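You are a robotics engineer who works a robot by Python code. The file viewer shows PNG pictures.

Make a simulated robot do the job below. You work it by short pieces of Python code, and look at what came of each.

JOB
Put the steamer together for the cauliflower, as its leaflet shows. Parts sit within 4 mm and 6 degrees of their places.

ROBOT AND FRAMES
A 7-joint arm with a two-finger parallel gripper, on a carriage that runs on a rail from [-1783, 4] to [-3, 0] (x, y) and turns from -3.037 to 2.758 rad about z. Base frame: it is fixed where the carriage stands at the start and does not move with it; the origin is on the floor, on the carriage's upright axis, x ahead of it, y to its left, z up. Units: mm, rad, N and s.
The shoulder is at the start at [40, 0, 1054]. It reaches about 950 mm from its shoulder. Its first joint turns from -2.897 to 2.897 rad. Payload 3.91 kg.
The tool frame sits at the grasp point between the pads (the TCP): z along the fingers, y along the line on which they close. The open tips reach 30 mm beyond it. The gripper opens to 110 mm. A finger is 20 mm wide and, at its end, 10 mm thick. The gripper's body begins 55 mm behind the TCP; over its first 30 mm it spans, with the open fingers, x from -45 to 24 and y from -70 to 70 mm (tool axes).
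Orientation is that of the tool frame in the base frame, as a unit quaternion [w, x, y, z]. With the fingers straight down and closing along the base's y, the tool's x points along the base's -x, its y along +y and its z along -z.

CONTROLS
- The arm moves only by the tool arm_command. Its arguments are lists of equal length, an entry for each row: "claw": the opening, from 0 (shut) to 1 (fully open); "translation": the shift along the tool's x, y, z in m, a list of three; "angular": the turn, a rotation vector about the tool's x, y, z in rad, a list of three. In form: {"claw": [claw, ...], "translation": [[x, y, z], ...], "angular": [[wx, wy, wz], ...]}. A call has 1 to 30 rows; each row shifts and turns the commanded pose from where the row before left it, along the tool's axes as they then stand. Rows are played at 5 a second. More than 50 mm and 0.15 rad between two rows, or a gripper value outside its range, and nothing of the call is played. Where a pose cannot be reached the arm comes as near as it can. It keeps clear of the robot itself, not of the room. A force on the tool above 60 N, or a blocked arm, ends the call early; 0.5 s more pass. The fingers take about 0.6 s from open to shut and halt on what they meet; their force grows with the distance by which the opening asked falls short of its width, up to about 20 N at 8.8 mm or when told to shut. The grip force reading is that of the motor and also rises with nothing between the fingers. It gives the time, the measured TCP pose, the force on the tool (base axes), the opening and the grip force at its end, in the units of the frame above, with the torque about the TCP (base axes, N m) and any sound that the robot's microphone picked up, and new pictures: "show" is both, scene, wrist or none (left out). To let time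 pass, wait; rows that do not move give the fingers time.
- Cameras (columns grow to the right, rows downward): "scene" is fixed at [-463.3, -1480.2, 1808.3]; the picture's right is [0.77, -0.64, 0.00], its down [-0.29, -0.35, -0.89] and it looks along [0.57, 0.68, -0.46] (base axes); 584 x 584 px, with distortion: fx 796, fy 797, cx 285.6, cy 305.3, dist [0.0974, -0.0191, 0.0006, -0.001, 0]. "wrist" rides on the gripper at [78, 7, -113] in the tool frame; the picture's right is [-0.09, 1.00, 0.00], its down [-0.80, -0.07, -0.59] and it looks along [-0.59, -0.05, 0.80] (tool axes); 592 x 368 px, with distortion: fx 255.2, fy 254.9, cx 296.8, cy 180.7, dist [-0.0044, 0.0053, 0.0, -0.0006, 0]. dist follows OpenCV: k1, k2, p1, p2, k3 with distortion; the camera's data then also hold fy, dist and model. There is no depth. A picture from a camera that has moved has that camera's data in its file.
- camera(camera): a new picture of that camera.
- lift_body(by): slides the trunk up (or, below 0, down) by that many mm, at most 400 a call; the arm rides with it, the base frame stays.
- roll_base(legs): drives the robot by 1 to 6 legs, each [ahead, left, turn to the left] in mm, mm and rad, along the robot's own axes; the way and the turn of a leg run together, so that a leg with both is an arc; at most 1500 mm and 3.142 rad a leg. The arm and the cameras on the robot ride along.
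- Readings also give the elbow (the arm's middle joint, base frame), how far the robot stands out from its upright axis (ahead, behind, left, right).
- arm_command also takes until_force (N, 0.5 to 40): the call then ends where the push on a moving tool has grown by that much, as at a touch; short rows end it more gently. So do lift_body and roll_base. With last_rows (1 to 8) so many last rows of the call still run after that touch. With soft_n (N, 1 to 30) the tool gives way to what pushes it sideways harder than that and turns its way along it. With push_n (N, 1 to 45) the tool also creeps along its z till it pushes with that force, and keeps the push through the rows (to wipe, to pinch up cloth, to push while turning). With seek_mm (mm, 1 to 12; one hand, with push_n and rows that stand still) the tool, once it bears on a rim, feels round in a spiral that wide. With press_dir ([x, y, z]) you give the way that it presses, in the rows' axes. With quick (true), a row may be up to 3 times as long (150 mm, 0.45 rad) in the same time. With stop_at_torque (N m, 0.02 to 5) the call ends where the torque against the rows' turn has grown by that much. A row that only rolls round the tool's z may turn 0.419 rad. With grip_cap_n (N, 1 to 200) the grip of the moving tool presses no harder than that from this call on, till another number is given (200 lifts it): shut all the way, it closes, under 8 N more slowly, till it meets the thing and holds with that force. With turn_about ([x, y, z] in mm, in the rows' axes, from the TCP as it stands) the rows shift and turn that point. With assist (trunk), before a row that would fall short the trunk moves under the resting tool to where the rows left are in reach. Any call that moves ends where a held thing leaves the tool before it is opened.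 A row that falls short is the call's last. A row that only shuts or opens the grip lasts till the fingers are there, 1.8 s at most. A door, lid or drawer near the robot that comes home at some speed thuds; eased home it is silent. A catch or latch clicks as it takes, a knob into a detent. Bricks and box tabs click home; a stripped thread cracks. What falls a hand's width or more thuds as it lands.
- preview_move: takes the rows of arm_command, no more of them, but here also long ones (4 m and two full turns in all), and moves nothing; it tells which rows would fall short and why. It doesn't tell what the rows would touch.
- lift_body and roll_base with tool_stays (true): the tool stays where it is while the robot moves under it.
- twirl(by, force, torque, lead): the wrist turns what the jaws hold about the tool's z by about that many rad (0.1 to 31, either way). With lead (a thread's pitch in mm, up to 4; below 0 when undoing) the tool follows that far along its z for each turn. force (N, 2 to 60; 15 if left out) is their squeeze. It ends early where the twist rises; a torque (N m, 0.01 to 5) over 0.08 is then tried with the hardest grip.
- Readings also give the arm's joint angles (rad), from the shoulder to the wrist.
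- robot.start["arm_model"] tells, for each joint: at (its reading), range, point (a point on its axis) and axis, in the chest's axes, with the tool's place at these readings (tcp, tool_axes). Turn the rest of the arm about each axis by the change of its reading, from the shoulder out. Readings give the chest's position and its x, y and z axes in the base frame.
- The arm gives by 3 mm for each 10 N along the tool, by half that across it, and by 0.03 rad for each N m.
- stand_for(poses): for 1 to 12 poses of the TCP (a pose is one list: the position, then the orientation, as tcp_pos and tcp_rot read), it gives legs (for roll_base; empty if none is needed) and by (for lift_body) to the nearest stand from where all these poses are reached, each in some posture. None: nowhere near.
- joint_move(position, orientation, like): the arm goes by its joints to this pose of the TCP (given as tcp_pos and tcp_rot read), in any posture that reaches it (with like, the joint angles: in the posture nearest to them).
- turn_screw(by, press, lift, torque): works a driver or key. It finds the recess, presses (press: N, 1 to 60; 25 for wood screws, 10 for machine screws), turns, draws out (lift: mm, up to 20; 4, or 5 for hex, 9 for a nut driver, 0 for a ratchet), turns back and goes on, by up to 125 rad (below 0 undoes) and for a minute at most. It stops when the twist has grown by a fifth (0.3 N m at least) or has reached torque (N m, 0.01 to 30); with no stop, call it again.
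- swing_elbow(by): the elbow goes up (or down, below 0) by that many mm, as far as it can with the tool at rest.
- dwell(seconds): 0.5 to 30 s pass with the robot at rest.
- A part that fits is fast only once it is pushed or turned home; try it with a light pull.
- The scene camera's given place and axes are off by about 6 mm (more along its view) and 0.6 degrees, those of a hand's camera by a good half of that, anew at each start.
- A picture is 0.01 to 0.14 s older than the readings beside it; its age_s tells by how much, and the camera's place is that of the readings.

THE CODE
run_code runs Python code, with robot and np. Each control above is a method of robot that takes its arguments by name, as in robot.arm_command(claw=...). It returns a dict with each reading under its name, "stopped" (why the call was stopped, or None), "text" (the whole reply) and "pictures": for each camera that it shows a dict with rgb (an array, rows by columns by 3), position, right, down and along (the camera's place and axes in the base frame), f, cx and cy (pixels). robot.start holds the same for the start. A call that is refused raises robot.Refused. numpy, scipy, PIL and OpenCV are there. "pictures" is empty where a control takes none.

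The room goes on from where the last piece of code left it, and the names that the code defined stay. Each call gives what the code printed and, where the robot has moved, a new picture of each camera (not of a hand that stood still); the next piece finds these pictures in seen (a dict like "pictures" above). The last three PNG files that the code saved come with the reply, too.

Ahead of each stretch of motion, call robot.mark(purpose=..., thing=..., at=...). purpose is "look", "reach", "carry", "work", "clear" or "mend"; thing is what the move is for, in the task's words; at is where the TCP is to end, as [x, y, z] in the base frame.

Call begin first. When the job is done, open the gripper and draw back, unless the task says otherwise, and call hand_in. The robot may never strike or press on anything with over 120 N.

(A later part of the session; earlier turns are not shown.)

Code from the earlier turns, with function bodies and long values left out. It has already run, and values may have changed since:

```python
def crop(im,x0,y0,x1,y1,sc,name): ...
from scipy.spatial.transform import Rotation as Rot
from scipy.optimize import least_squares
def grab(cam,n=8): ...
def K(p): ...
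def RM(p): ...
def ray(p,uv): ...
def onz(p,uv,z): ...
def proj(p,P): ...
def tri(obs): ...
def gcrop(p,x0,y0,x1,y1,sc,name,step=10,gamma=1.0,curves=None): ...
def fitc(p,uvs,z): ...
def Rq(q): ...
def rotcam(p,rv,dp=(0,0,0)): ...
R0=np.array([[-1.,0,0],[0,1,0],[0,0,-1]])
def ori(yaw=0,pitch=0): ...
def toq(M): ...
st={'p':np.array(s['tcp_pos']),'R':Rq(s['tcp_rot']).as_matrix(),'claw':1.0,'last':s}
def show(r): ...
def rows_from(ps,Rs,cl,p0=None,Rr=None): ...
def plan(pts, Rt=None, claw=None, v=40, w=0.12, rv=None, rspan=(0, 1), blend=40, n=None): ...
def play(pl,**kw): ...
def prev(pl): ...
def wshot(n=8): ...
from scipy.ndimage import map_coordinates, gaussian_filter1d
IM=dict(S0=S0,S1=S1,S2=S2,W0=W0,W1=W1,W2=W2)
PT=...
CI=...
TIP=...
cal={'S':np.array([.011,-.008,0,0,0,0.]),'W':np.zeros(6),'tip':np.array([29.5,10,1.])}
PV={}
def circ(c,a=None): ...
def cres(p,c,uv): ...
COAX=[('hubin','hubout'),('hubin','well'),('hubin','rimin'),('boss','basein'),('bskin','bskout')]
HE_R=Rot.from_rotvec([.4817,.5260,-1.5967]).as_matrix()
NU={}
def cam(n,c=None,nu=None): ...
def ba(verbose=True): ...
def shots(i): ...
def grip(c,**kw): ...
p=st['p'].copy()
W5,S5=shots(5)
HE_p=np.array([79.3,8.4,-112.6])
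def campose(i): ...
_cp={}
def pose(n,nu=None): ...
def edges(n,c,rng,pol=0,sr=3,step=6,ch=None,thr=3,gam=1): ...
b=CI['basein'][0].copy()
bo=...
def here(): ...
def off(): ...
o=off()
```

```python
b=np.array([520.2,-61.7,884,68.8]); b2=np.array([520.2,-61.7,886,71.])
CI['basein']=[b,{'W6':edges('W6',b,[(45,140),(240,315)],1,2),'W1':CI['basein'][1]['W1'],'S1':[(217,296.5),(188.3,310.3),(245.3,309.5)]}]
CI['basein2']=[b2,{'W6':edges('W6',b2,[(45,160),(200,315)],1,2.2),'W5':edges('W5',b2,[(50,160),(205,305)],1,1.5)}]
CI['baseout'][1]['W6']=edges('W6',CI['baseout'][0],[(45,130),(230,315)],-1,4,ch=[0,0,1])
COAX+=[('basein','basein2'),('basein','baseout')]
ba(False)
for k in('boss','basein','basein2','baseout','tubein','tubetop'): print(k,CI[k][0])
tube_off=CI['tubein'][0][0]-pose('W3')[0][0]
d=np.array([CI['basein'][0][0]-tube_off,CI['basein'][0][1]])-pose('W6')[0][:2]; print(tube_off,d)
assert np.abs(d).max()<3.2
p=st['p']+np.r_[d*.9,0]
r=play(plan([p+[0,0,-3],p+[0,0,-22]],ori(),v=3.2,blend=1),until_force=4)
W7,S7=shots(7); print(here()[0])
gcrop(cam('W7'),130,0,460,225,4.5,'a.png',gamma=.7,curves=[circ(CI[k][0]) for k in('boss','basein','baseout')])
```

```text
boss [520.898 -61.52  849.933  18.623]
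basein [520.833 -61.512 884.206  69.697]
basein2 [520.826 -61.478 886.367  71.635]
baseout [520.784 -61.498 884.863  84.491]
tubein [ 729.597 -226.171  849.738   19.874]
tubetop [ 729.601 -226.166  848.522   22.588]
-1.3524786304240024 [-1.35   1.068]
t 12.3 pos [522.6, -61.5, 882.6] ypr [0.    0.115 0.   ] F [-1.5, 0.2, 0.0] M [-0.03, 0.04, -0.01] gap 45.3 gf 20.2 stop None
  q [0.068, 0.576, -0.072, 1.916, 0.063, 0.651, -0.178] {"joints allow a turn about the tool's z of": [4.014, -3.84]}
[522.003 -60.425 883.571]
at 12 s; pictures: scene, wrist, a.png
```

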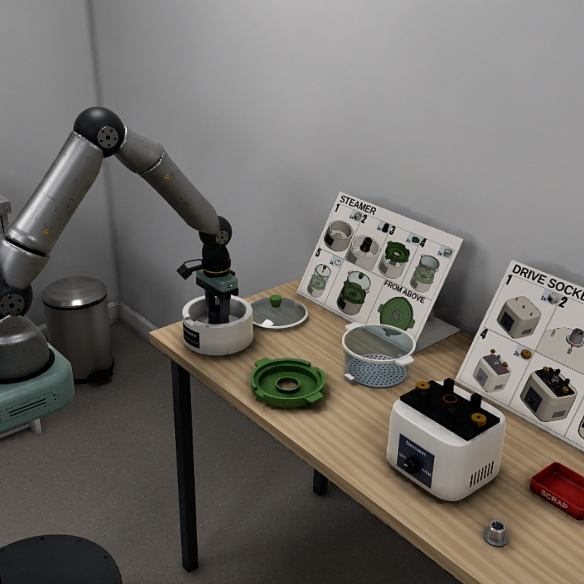

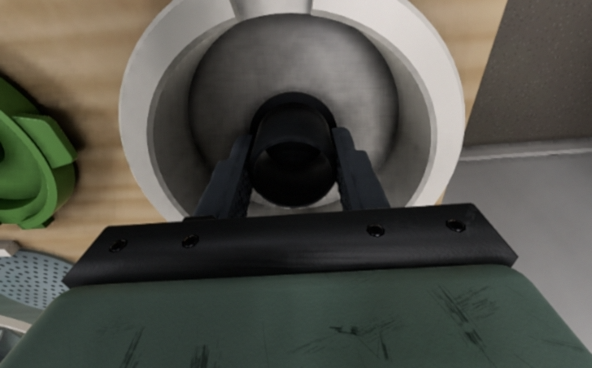

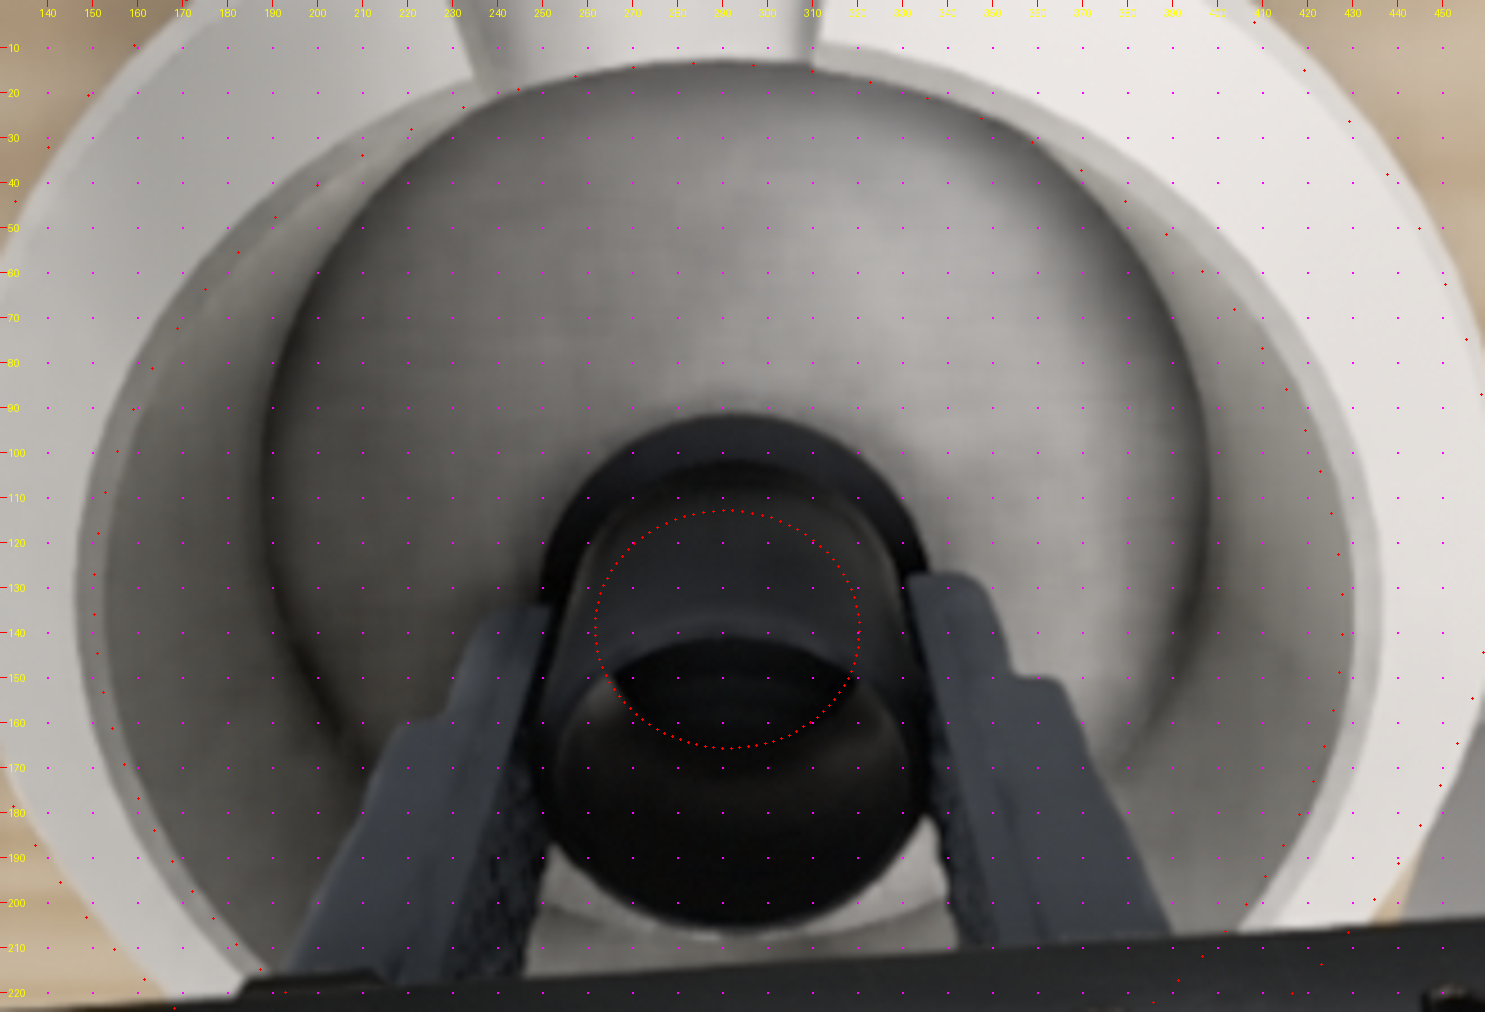

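```python
robot.mark(purpose='work',thing='black tube of the steamer',at=[522,-61.5,879])
r=play(plan([st['p']+[0,0,-9]],ori(),v=2),until_force=6)
W8,S8=shots(8); print(here()[0]); print(r['text'])
gcrop(cam('W8'),130,0,460,225,4.5,'a.png',gamma=.7)
```

```text
t 13.7 pos [521.2, -60.7, 879.9] ypr [0.    0.115 0.   ] F [-4.9, -0.8, 0.9] M [0.02, 0.01, 0.01] gap 45.3 gf 20.3 stop stopped in row 4: the force on the tool changed by as much as was asked; the commanded pose now lies on the row's line, as far along as the tool got
  q [0.068, 0.583, -0.072, 1.918, 0.065, 0.644, -0.178] {"joints allow a turn about the tool's z of": [4.014, -3.84], 'heard': 'snap', 'stopped in row 4': "the force on the tool changed by as much as was asked; the commanded pose now lies on the row's line, as far along as the tool got"}
[521.496 -61.476 879.978]
clock: 13.7
tcp_pos: [521.2, -60.7, 879.9]
tcp_rot: [-0.001, 0.0, 1.0, 0.0]
contact_force: [-4.9, -0.8, 0.9]
moment: [0.02, 0.01, 0.01]
finger_gap: 45.3
grip_force: 20.3
joint angles: [0.068, 0.583, -0.072, 1.918, 0.065, 0.644, -0.178]
elbow: [280.8, -20.2, 1348.2]
joints allow a turn about the tool's z of: [4.014, -3.84]
trunk travel left (down, up): [-499.0, 91.0]
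robot x, y, heading: [2.7, 3.0, 0.001]
stands out: [575.0, 1994.0, 240.0, 209.0]
chest position: [-0.4, -0.3, 1054.1]
chest axes: [[1.0, 0.0, 0.0003], [0.0, 1.0, 0.0], [-0.0003, 0.0, 1.0]]
heard: snap
stopped in row 4: the force on the tool changed by as much as was asked; the commanded pose now lies on the row's line, as far along as the tool got
at 14 s; pictures: scene, wrist, a.png
```

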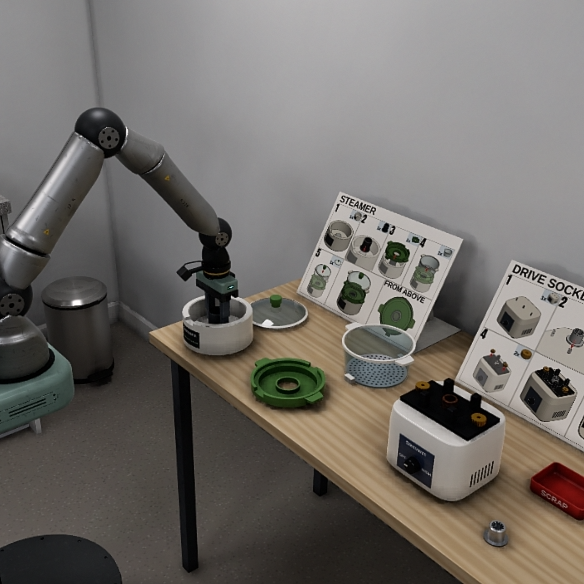

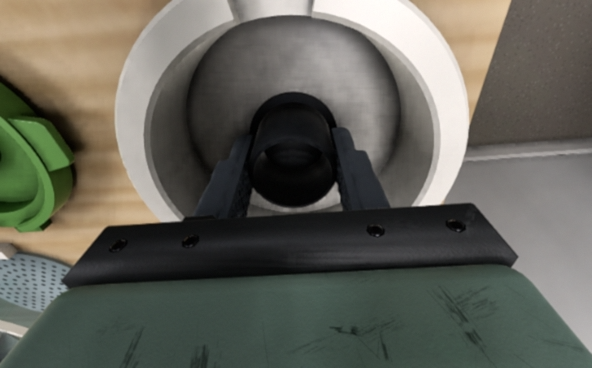

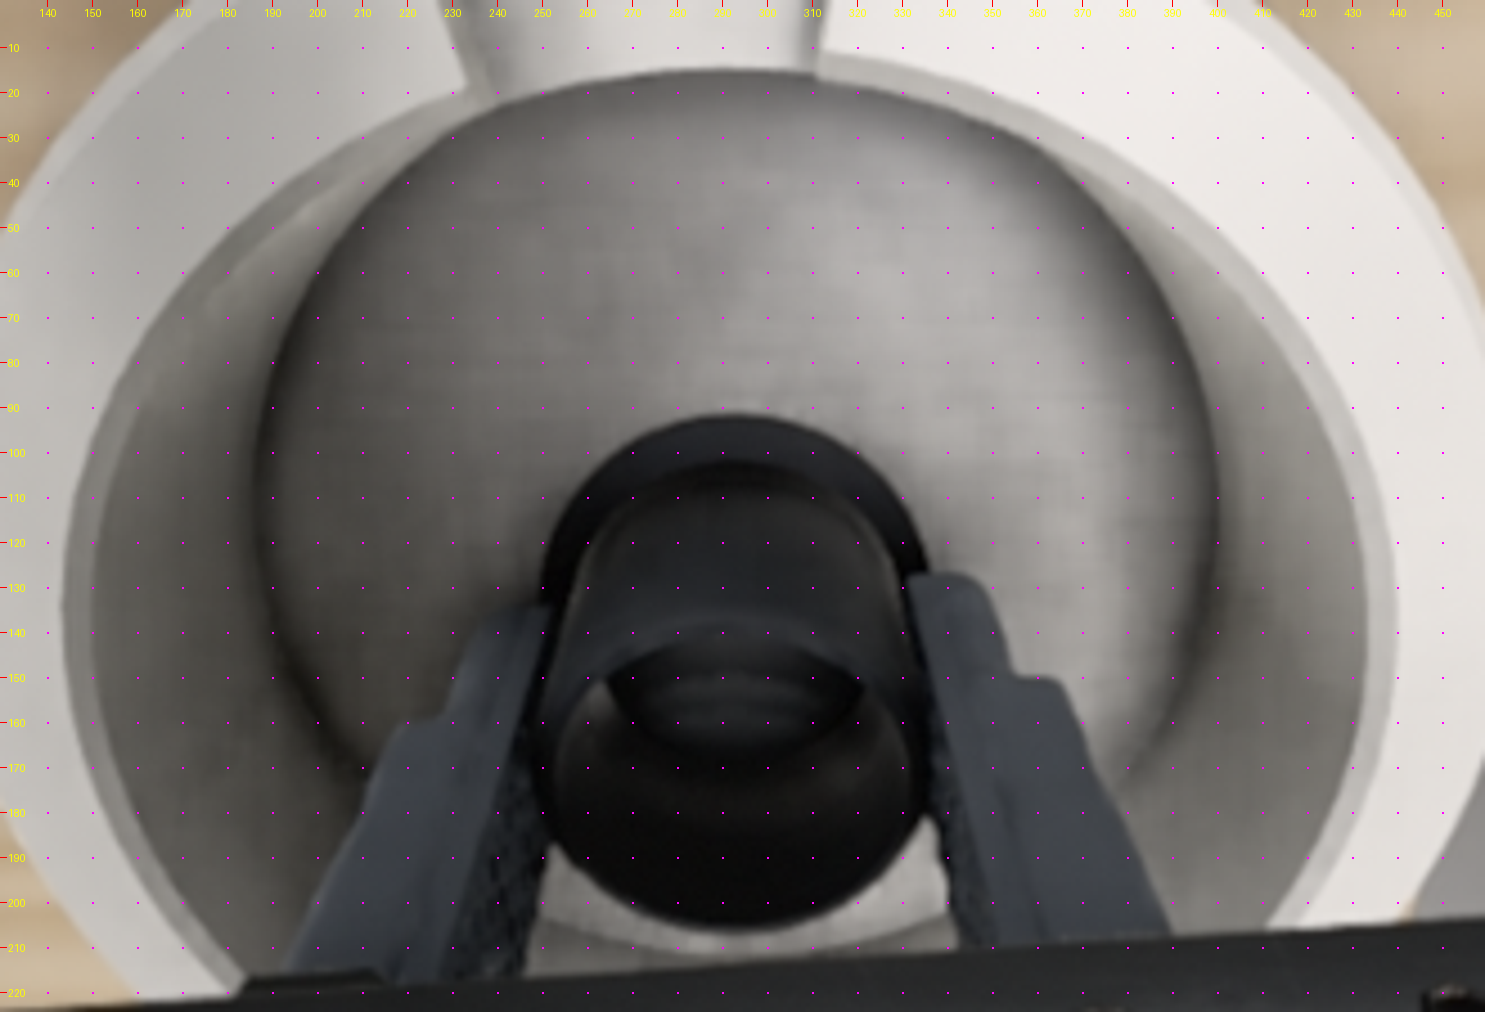

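```python
robot.mark(purpose='work',thing='black tube of the steamer',at=[521.3,-61,881])
r=play(plan([st['p']+[0,0,3]],None,v=1),until_force=2.5)
print(here()[0])
def campose(i):
    p=IM['W%s'%i]; R_=RM(p).T@HE_R; Tc=p['position']-R_@HE_p
    return .6*Tc+.4*p['T'],Rot.from_matrix([R_,p['R']]).mean().as_matrix()
_cp.clear();NU.clear()
for n in('W7','W8'):
    CI['basein'][1][n]=edges(n,CI['basein'][0],[(55,125),(235,305)],1,3.2)
    CI['basein2'][1][n]=edges(n,CI['basein2'][0],[(55,160),(200,305)],1,3.2)
ba(False)
for k in CI: print(k,CI[k][0])
print(cal)
def polar(n,uv,z,c):
    P=onz(cam(n),uv,z).reshape(-1,3)[:,:2]-c[:2]; return np.c_[np.hypot(*P.T),np.degrees(np.arctan2(P[:,1],P[:,0]))].round(1).tolist()
B=CI['basein2'][0]
print(polar('W5',[(254.5,1.5),(261,24),(307,0),(305.5,20)],B[2],B))
print(polar('W8',[(228.3,0),(233.3,18.5),(313,0),(311.7,10.5)],B[2],B))
Tr=CI['hubout'][0]
print('tray front notch',polar('W1',[(253.5,21),(255.3,28),(280.3,17.7),(280,24.5)],828,Tr))
print('tray back notch',polar('W1',[(272.8,137.3),(273,142.7),(291.7,136.5),(292.3,141.3)],828,Tr))
print('handles',polar('W1',[(335,67),(335,99),(214,78),(222,108)],826,Tr))
print('tab',tri([(cam('W1'),(276.7,146)),(cam('W5'),(80,187))]),tri([(cam('W1'),(291.3,145)),(cam('W5'),(98.5,186.5))]))
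print('tab',polar('W1',[(276.7,146),(291.3,145)],810,Tr))
print('hub bottom', [ (z,polar('W5',[(75,118),(40,86.3)],z,Tr),polar('S0',[(287.3,393.4)],z,Tr)) for z in (800,802,804,806)])
gcrop(cam('W5'),0,70,150,220,8,'a.png',gamma=.6)
gcrop(cam('W7'),0,90,110,260,7,'b.png',gamma=.6)
```

```text
t 14.8 pos [521.2, -60.7, 879.9] ypr [0.    0.115 0.   ] F [-5.0, 0.0, 0.1] M [-0.04, -0.12, -0.01] gap 45.3 gf 19.7 stop stopped in row 3: the force on the tool changed by as much as was asked; the commanded pose now lies on the row's line, as far along as the tool got
  q [0.068, 0.583, -0.072, 1.918, 0.065, 0.644, -0.178] {"joints allow a turn about the tool's z of": [4.014, -3.84], 'stopped in row 3': "the force on the tool changed by as much as was asked; the commanded pose now lies on the row's line, as far along as the tool got"}
[521.539 -61.494 880.039]
tubetop [ 729.259 -226.043  848.717   22.533]
hubin [ 517.801 -333.924  814.356   23.542]
hubout [ 517.812 -333.961  814.169   28.168]
well [ 517.773 -333.978  819.037   65.602]
rimin [ 517.827 -333.816  827.213   75.955]
boss [520.964 -61.214 849.872  18.64 ]
basein [520.908 -61.208 884.179  69.748]
bskin [ 725.602 -408.277  880.649   78.788]
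bskout [ 725.666 -408.287  880.055   84.518]
lid [711.953 -52.936 811.181  84.86 ]
tubein [ 729.253 -226.049  849.96    19.816]
baseout [520.851 -61.197 884.816  84.573]
basein2 [520.91  -61.184 886.27   71.721]
{'S': array([ 0.013, -0.004,  0.014,  2.721, -2.73 ,  7.875]), 'W': array([-0.004, -0.002,  0.001,  0.672,  2.26 ,  2.239]), 'tip': array([29.643,  9.633,  1.255])}
[[84.0, -169.0], [72.0, -168.8], [82.0, 168.9], [71.7, 168.6]]
[[77.2, -169.3], [71.8, -168.8], [74.7, 169.0], [71.7, 169.0]]
tray front notch [[83.9, -168.7], [76.5, -168.2], [84.4, 168.9], [77.4, 168.8]]
tray back notch [[75.0, -11.6], [84.4, -11.0], [76.0, 11.0], [84.3, 10.0]]
handles [[84.7, 104.5], [85.0, 75.0], [85.5, -104.4], [85.5, -75.8]]
tab (array([ 613.861, -346.975,  813.845]), [array([-0.1, -0.3]), array([0.1, 0.4])]) (array([ 614.489, -322.558,  814.049]), [array([-0. , -0.1]), array([0. , 0.1])])
tab [[99.7, -7.8], [99.6, 6.4]]
hub bottom [(800, [[25.7, 66.0], [27.0, 162.4]], [[20.8, -129.1]]), (802, [[27.2, 68.9], [28.1, 158.8]], [[23.7, -129.3]]), (804, [[28.7, 71.5], [29.2, 155.4]], [[26.7, -129.4]]), (806, [[30.3, 73.8], [30.4, 152.3]], [[29.6, -129.5]])]
at 15 s; pictures: scene, wrist, a.png, b.png
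```

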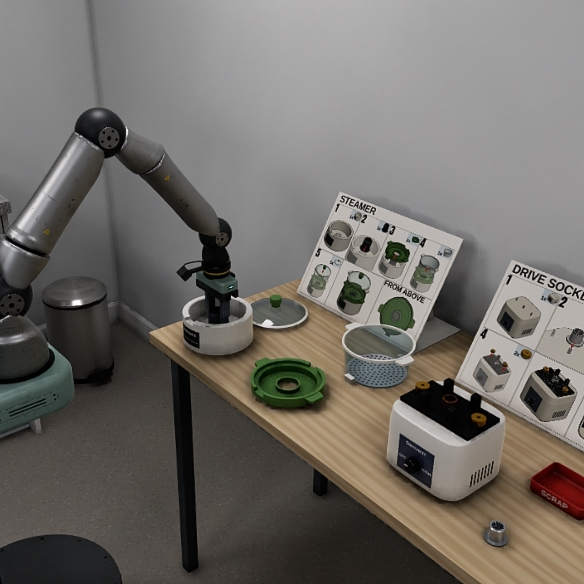

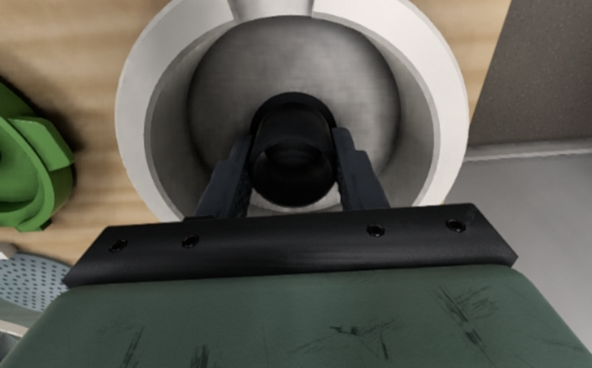

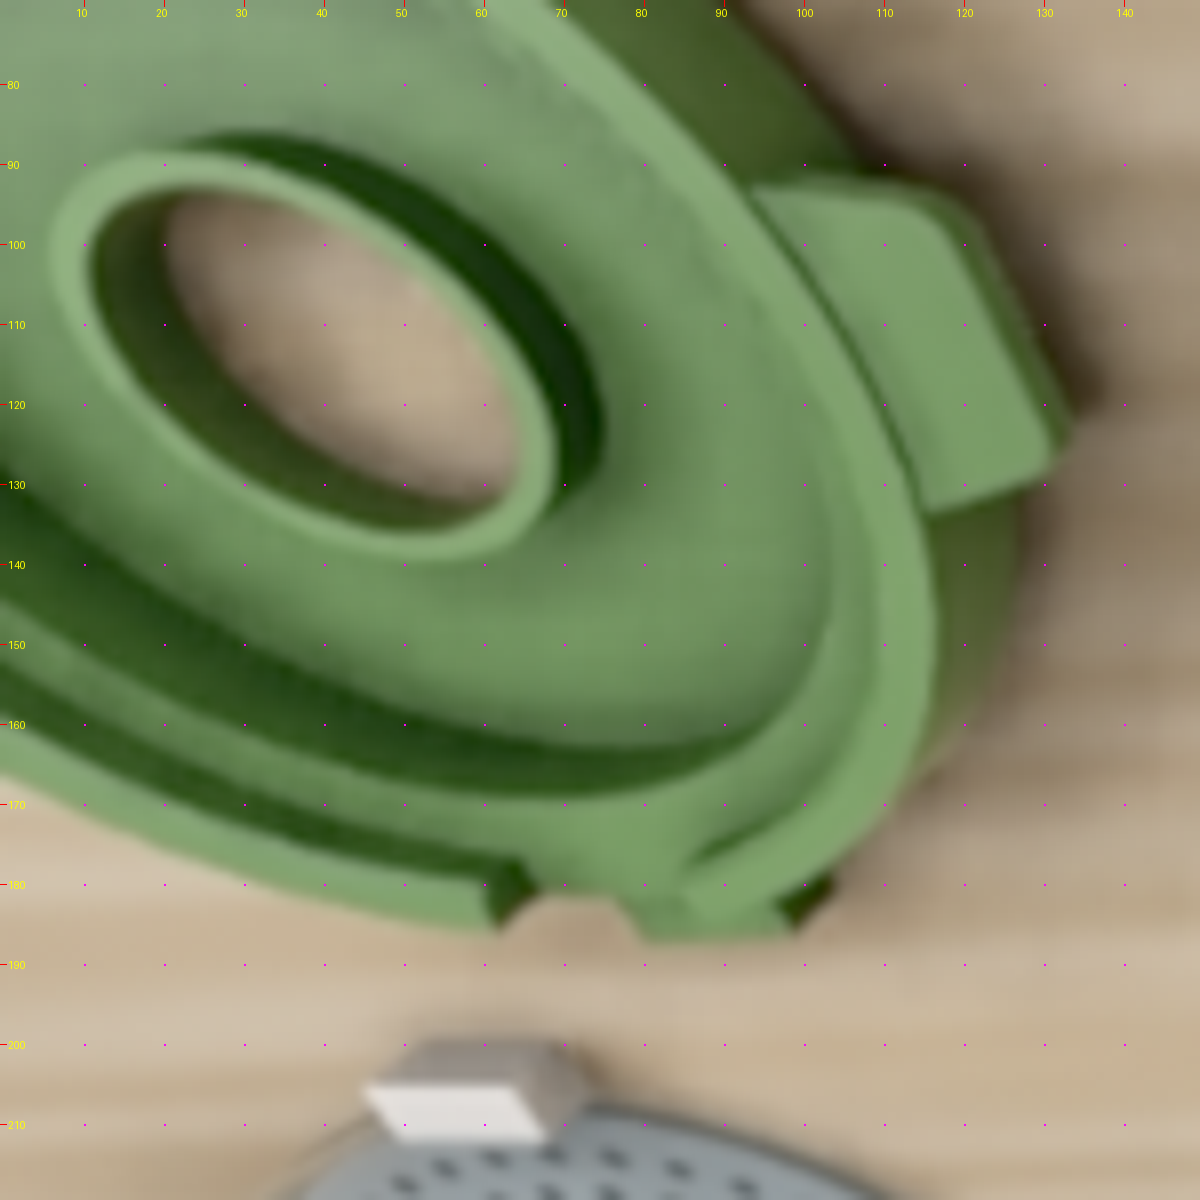

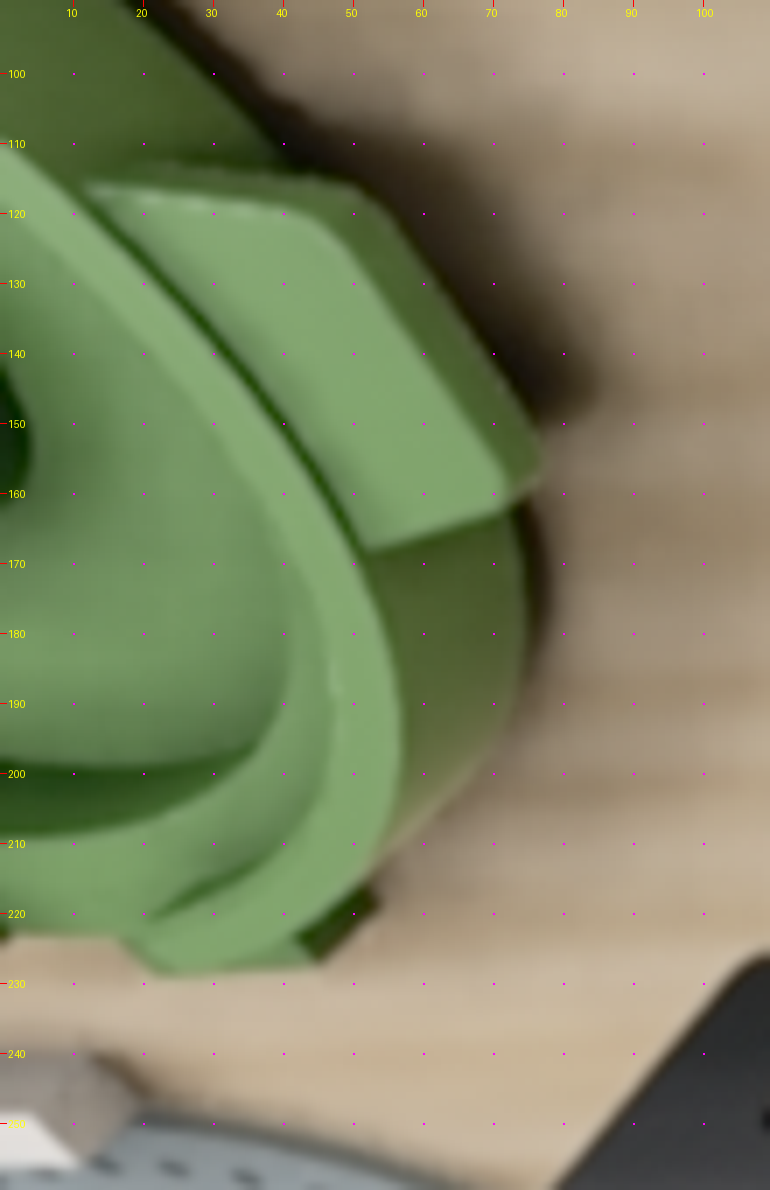

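```python
robot.mark(purpose='clear',thing='black tube of the steamer',at=[521,-61,945])
r=grip(0.69)
st['p']=np.array(r['tcp_pos']); st['R']=ori()
Tr=CI['hubout'][0].copy()
robot.mark(purpose='reach',thing='green drip tray of the steamer',at=[float(Tr[0]),float(Tr[1]),836])
pl=plan([[521.5,-61,952],[519,-240,945],[Tr[0],Tr[1],885]],ori(-90),v=40,w=.135,blend=35,rspan=(.05,1))
r=play(pl)
W9,S9=shots(9); print(pose('W9')[0])
gcrop(cam('W9'),100,0,490,225,4,'a.png',gamma=.7,curves=[circ(CI[k][0]) for k in('hubin','hubout','well','rimin')])
```

```text
t 15.8 pos [521.2, -60.7, 880.0] ypr [0.    0.115 0.   ] F [1.2, 0.0, 0.1] M [-0.02, -0.01, -0.01] gap 75.5 gf 0.1 stop None
  q [0.068, 0.581, -0.072, 1.92, 0.065, 0.642, -0.178] {'mean force': [-0.08, -0.14, -0.23], "joints allow a turn about the tool's z of": [4.014, -3.84]}
t 19.2 pos [520.1, -332.7, 883.6] ypr [-90.     -0.081   0.243] F [0.3, -0.7, -0.1] M [-0.03, 0.03, -0.01] gap 75.5 gf 0.0 stop None
  q [0.321, 0.81, -0.429, 1.539, 0.405, 0.88, 0.679] {"joints allow a turn about the tool's z of": [2.793, -4.538]}
[ 518.291 -332.309  884.135]
at 19 s; pictures: scene, wrist, a.png
```

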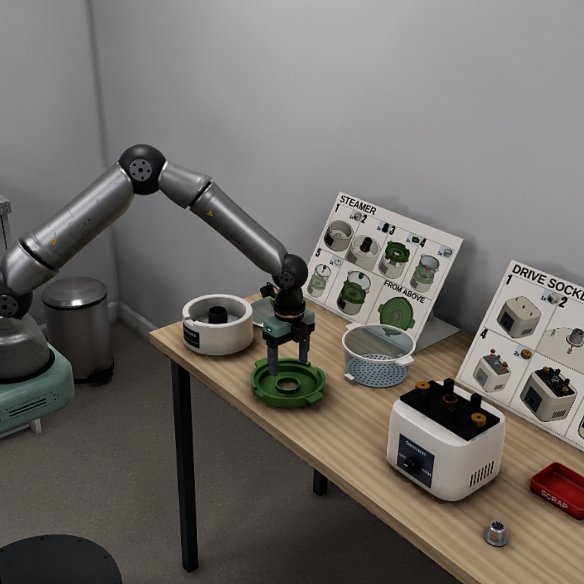

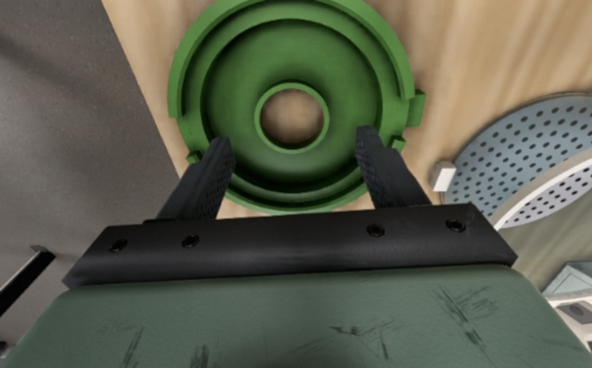

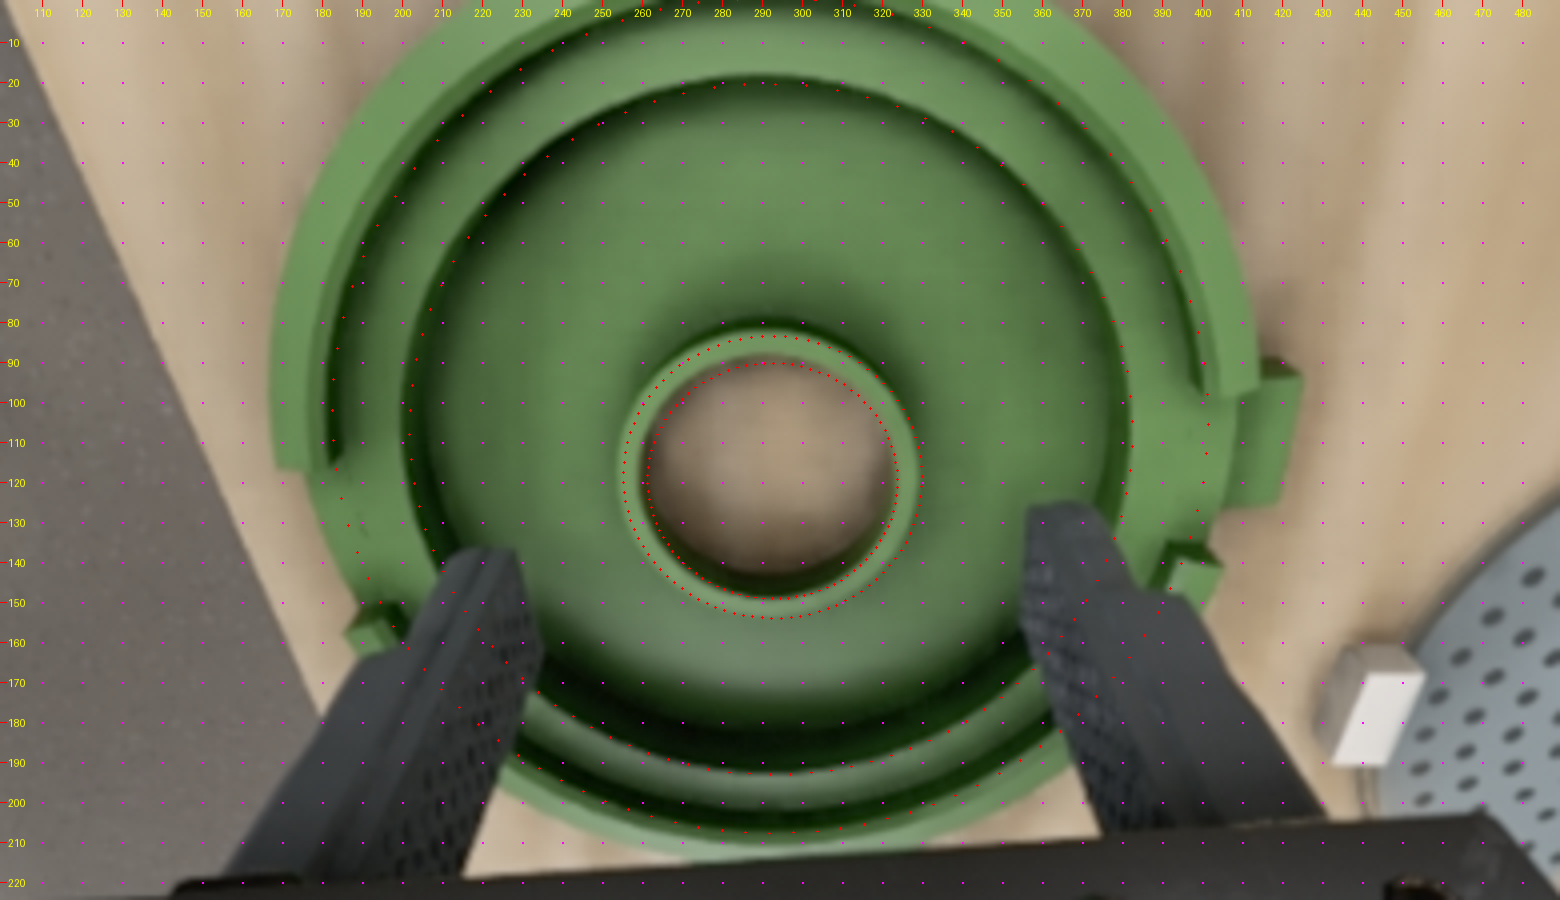

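```python
import inspect
def ba(verbose=True,sig=.7):
    pn=list(PT);cn=list(CI)
    used={n for k in pn for n,_ in PT[k]}|{n for k in cn for n in CI[k][1]}|{t[0] for t in TIP}
    nn=sorted({n[1:] for n in used})
    for k in pn:
        if k not in PV: PV[k]=tri([(cam(n),uv) for n,uv in PT[k]])[0]
    x0=np.concatenate([cal['S'],cal['W'],cal['tip']]+[PV[k] for k in pn]+[CI[k][0] for k in cn]+[NU.get(k,np.zeros(6)) for k in nn])
    def unp(x):
        c={'S':x[:6],'W':x[6:12],'tip':x[12:15]};o=15
        P={k:x[o+3*i:o+3*i+3] for i,k in enumerate(pn)};o+=3*len(pn)
        C={k:x[o+4*i:o+4*i+4] for i,k in enumerate(cn)};o+=4*len(cn)
        return c,P,C,{k:x[o+6*i:o+6*i+6] for i,k in enumerate(nn)}
    def f(x,rep=False):
        c,P,C,nu=unp(x);cm={n:cam(n,c,nu) for n in used};out=[]
        def add(nm,v,sg):
            out.append(np.ravel(v)/sg)
            if rep and np.sqrt(np.mean(np.square(v)))>.6: print('   res',nm,np.round(np.ravel(v)[:8],1))
        out+= [c['S']/[.01,.01,.01,5,5,9],c['W']/[.006,.006,.006,2.5,2.5,4],(c['tip']-[30,10,1])/[.5,.5,1]]
        for k in nn: out.append(nu[k]/[.0015,.0015,.0015,sig,sig,sig])
        for n,sy,sx,g,uv in TIP:
            T_,R_=pose(n,nu)
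            X=R_@np.array([sx*c['tip'][1],sy*(g/2+c['tip'][2]),c['tip'][0]])+T_
            add('tip'+n,proj(cm[n],X)[0]-uv,.5)
        for k in pn:
            for n,uv in PT[k]: add(k+n,proj(cm[n],P[k])[0]-uv,.5)
        for k in cn:
            for n,uv in CI[k][1].items(): add(k+n,cres(cm[n],C[k],uv),.4*max(1,np.sqrt(len(uv)/10)))
        for a,b in COAX: out.append((C[a][:2]-C[b][:2])/.2)
        if 'bfloor' in P: out.append((P['bfloor'][:2]-C['bskin'][:2])/.3)
        return np.concatenate(out)
    r=least_squares(f,x0,x_scale='jac',loss='soft_l1',f_scale=2,max_nfev=7)
    c,P,C,nu=unp(r.x);cal.update(c);PV.update(P);NU.update(nu)
    sd=unp(np.sqrt(np.diag(np.linalg.pinv(r.jac.T@r.jac))))
    for k in cn: CI[k][0]=C[k]
    if verbose:
        f(r.x,True);print(c)
        for k in pn: print(k,P[k].round(1),sd[1][k].round(1))
        for k in cn: print(k,C[k].round(1),sd[2][k].round(1))
G=[0,1,0]
CI['hubout'][1]['W9']=edges('W9',CI['hubout'][0]+[-.7,.8,0,0],[(0,355)],-1,2.5,ch=G,step=10)
CI['hubin'][1]['W9']=edges('W9',CI['hubin'][0]+[-.7,.8,0,0],[(-200,20)],1,2.5,ch=G,step=10)
CI['well'][1]['W9']=edges('W9',CI['well'][0]+[-.7,.8,0,0],[(0,185),(240,300)],1,2.5,ch=G,step=6)
PT['lugR'].append(('W9',(441.5,167.7)));PT['lugL'].append(('W9',(432.3,190.5)))
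PT['lugR'].append(('W5',(63.7,205.2)));PT['lugL'].append(('W5',(44.7,205.3)))
PT['tab1']=[('W1',(276.7,146)),('W5',(80,187)),('W9',(419,125.7)),('W7',(22,229))]
PT['tab2']=[('W1',(291.3,145)),('W5',(98.5,186.5)),('W9',(425.3,93)),('W7',(45,227.5))]
ba(); print(pose('W9')[0],Rot.from_matrix(pose('W9')[1]@R0.T).as_euler('ZYX',degrees=True))
Tr=CI['hubout'][0]
print('hub bottom', [ (z,polar('W5',[(75,121),(35,86)],z,Tr),polar('S0',[(287.3,393.4)],z,Tr),polar('W9',[(291,78)],z,Tr)) for z in (802,803,804,805)])
print('well bottom',[(z,polar('W5',[(75,163)],z,Tr),polar('S0',[(287,371)],z,Tr)) for z in (802,803,804,805)])
print('notch',polar('W9',[(168.5,116.7),(185,157.7),(414.3,97),(405.5,141)],829,Tr))
```

```text
res tipS0 [ 0.8 -0.4]
{'S': array([ 0.013, -0.005,  0.014,  1.797, -2.292,  9.25 ]), 'W': array([-0.004, -0.002,  0.001,  0.708,  1.971,  2.817]), 'tip': array([30.021,  9.618,  1.177])}
bfloor [ 725.4 -408.1  804.8] [0.7 0.7 1.4]
lugL [ 638.9 -412.3  813.4] [0.6 0.7 1.1]
lugR [ 640.9 -387.   813.7] [0.6 0.7 1.1]
leaf [837.2  11.4 803. ] [3.3 3.6 4.1]
corner [404.3  75.3 802.5] [4.7 7.9 6.5]
knob [711.3 -52.3 854.5] [1.3 2.  2.6]
tnotchR [ 434.8 -317.2  829.4] [0.7 0.6 1.4]
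tnotchBR [ 592.1 -319.2  828.4] [1.2 0.8 1.8]
tab1 [ 613.9 -346.2  814.1] [0.7 0.8 1.1]
tab2 [ 613.5 -321.3  814.6] [0.7 0.7 1.1]
tubetop [ 729.3 -225.9  848.2   22.5] [0.7 0.4 1.2 0.2]
hubin [ 517.7 -333.6  814.6   24. ] [0.5 0.4 0.9 0.1]
hubout [ 517.7 -333.6  814.    28.1] [0.5 0.4 0.8 0.1]
well [ 517.7 -333.7  818.9   65.6] [0.5 0.4 0.9 0.2]
rimin [ 517.7 -333.5  827.    75.9] [0.5 0.5 1.1 0.3]
boss [520.9 -61.2 849.6  18.6] [0.5 0.4 1.  0.2]
basein [520.9 -61.2 883.9  69.6] [0.5 0.3 0.9 0.2]
bskin [ 725.5 -408.   880.3   78.7] [0.7 0.6 1.  0.3]
bskout [ 725.5 -408.   879.7   84.5] [0.7 0.6 1.1 0.3]
lid [712.  -52.8 810.9  84.8] [0.9 1.  1.6 0.5]
tubein [ 729.3 -225.9  849.4   19.8] [0.8 0.4 1.3 0.2]
baseout [520.8 -61.2 884.5  84.4] [0.5 0.3 0.9 0.3]
basein2 [520.9 -61.1 886.   71.6] [0.5 0.3 0.9 0.3]
[ 518.953 -333.158  883.412] [-90.09   -0.086   0.227]
hub bottom [(802, [[26.8, 60.5], [27.3, 168.5]], [[24.1, -129.1]], [[27.8, 85.2]]), (803, [[27.5, 62.1], [27.7, 166.5]], [[25.5, -129.1]], [[28.1, 85.2]]), (804, [[28.2, 63.6], [28.2, 164.6]], [[27.0, -129.2]], [[28.3, 85.1]]), (805, [[28.9, 65.1], [28.7, 162.8]], [[28.5, -129.3]], [[28.6, 85.1]])]
well bottom [(802, [[67.1, -8.6]], [[67.7, 50.4]]), (803, [[66.4, -7.7]], [[66.2, 50.4]]), (804, [[65.8, -6.9]], [[64.6, 50.5]]), (805, [[65.1, -6.0]], [[63.1, 50.5]])]
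notch [[83.7, 168.4], [83.6, -169.2], [83.7, 10.8], [83.4, -11.4]]
at 19 s; pictures: none, as the robot has not moved
```

```python
st['p'],st['R']=[np.array(a) for a in pose('W9')]
r=play(plan([[Tr[0],Tr[1],860],[Tr[0],Tr[1],835.5]],ori(-90.2),v=14))
print(here()[0])
if abs(r['contact_force'][2])<5:
    r=grip(0.0)
W10,S10=shots(10); print(pose('W10')[0])
gcrop(cam('W10'),100,0,490,225,4,'a.png',gamma=.7,curves=[circ(CI[k][0]) for k in('hubin','hubout','well','rimin')])
```

```text
t 20.5 pos [517.7, -334.7, 835.9] ypr [-90.      0.324  -0.162] F [0.4, 0.3, 0.6] M [0.02, -0.02, 0.0] gap 75.5 gf 0.1 stop None
  q [0.346, 0.89, -0.398, 1.538, 0.433, 0.81, 0.654] {"joints allow a turn about the tool's z of": [2.793, -4.712]}
[ 515.411 -334.727  835.02 ]
t 21.5 pos [517.8, -334.6, 836.2] ypr [-90.      0.324  -0.162] F [0.4, -0.1, 0.2] M [0.01, -0.02, 0.03] gap 53.8 gf 19.9 stop None
  q [0.347, 0.888, -0.398, 1.538, 0.433, 0.81, 0.654] {'mean force': [-0.23, -0.04, 0.08], "joints allow a turn about the tool's z of": [2.793, -4.712]}
[ 516.383 -334.621  835.669]
at 22 s; pictures: scene, wrist, a.png
```

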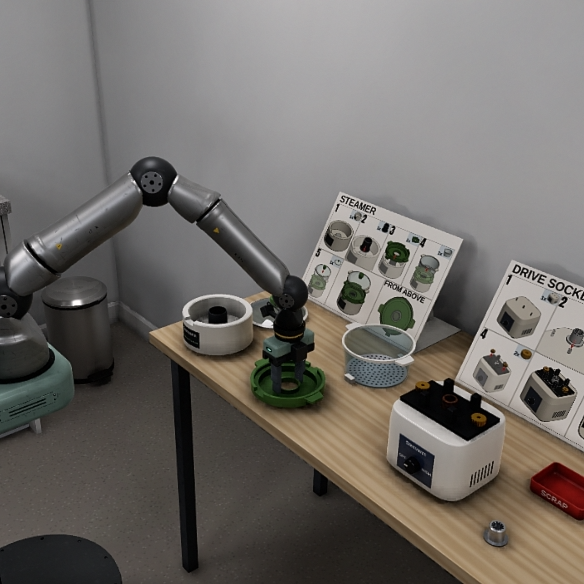

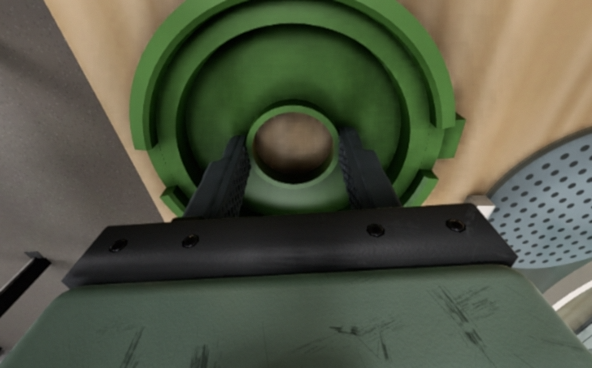

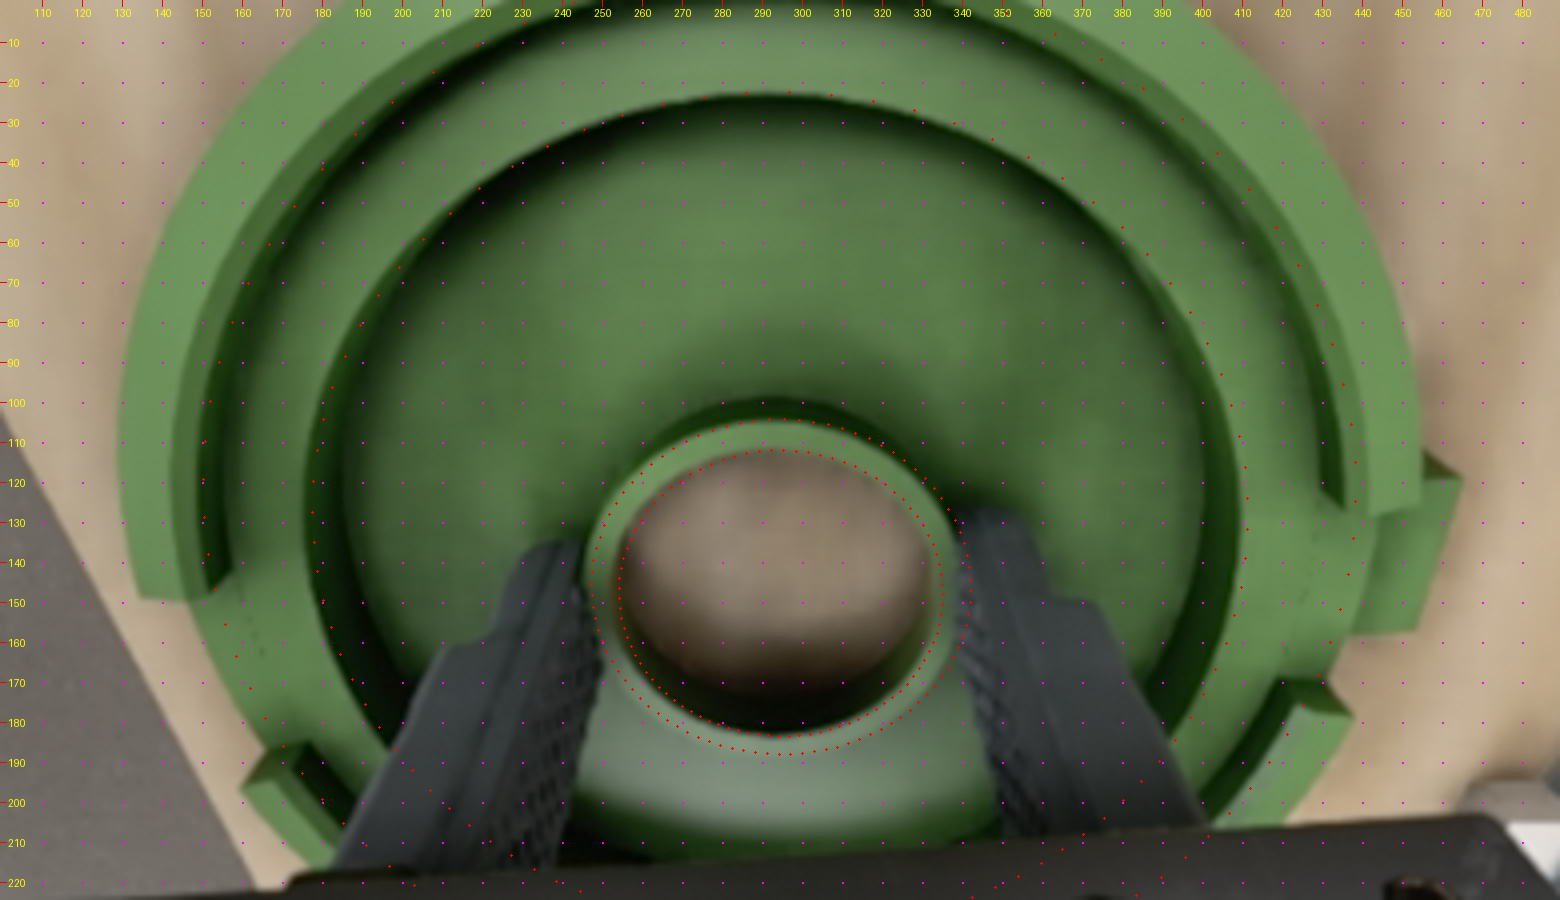

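```python
robot.mark(purpose='carry',thing='green drip tray of the steamer',at=[521,-61,915])
p=st['p'].copy()
r=play(plan([p+[0,0,40]],None,v=14))
w=wshot(4)
dif=np.abs(w['rgb'][30:200,190:400]/w['rgb'][30:200,190:400].mean()-W10['rgb'][30:200,190:400]/W10['rgb'][30:200,190:400].mean())
IM['W11']=w
def toolcam(n):
    p=dict(IM[n]); p['position']=R0@HE_p; p['right'],p['down'],p['along']=HE_R@R0.T
    return rotcam(p,cal['W'][:3],cal['W'][3:])
def inhand(n):
    T_,R_=pose(n); out=[]
    for k,rng,pol in(('well',[(0,180)],1),('hubout',[(40,140),(220,320)],-1)):
        c=CI[k][0].copy(); c[:3]=T_+R_@(pose('W10')[1].T@(c[:3]-pose('W10')[0]))
        yaw=Rot.from_matrix(R_@R0.T).as_euler('ZYX',degrees=True)[0]+90
        e=edges(n,c,[(a+yaw,b+yaw) for a,b in rng],pol,5,ch=G)
        out.append(fitc(toolcam(n),e,CI[k][0][2]-835.7)[:2])
    return out
a0,a1=inhand('W10'),inhand('W11');print(a0,a1)
ok=r['finger_gap']>52 and abs(a0[0][1]-a1[0][1])<.8 and np.abs(a0[0][0]-a1[0][0]).max()<1
print(ok)
if ok:
    pl=plan([[p[0],p[1],950],[521,-90,950],[521,-61.2,936]],rv=np.array([0,0,np.radians(180.2)]),v=40,w=.145,blend=40)
    r=play(pl)
    W12,S12=shots(12); print(pose('W12')[0],inhand('W12'))
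    gcrop(cam('W12'),100,0,490,225,4,'a.png',gamma=.7,curves=[circ(CI[k][0]) for k in('basein','baseout')]+[circ([520.9,-61.2,885,22.5])])
    gcrop(cam('S12'),160,250,280,365,10,'b.png',gamma=.8)
```

```text
t 22.8 pos [516.9, -334.3, 875.5] ypr [-90.      0.324  -0.162] F [-0.6, -0.6, -1.3] M [0.0, 0.05, -0.03] gap 53.8 gf 20.3 stop None
  q [0.332, 0.826, -0.422, 1.536, 0.407, 0.876, 0.672] {"joints allow a turn about the tool's z of": [2.793, -4.538]}
[(array([-0.666,  0.175]), np.float64(65.75749490347383)), (array([-0.638,  0.091]), np.float64(28.157882448240215))] [(array([-0.676,  0.183]), np.float64(65.75597049789766)), (array([-0.633,  0.093]), np.float64(28.163325574214767))]
True
t 27.7 pos [521.9, -61.7, 937.0] ypr [90.162  0.081  0.081] F [0.6, 0.2, -1.1] M [-0.02, -0.01, 0.0] gap 53.8 gf 20.2 stop None
  q [0.375, 0.496, 0.309, 1.894, -0.206, 0.784, -1.527] {"joints allow a turn about the tool's z of": [5.585, -2.094]}
[522.329 -59.968 936.244] [(array([-0.746,  0.167]), np.float64(65.73737957358358)), (array([-0.687,  0.223]), np.float64(28.161597033212868))]
at 28 s; pictures: scene, wrist, a.png, b.png
```

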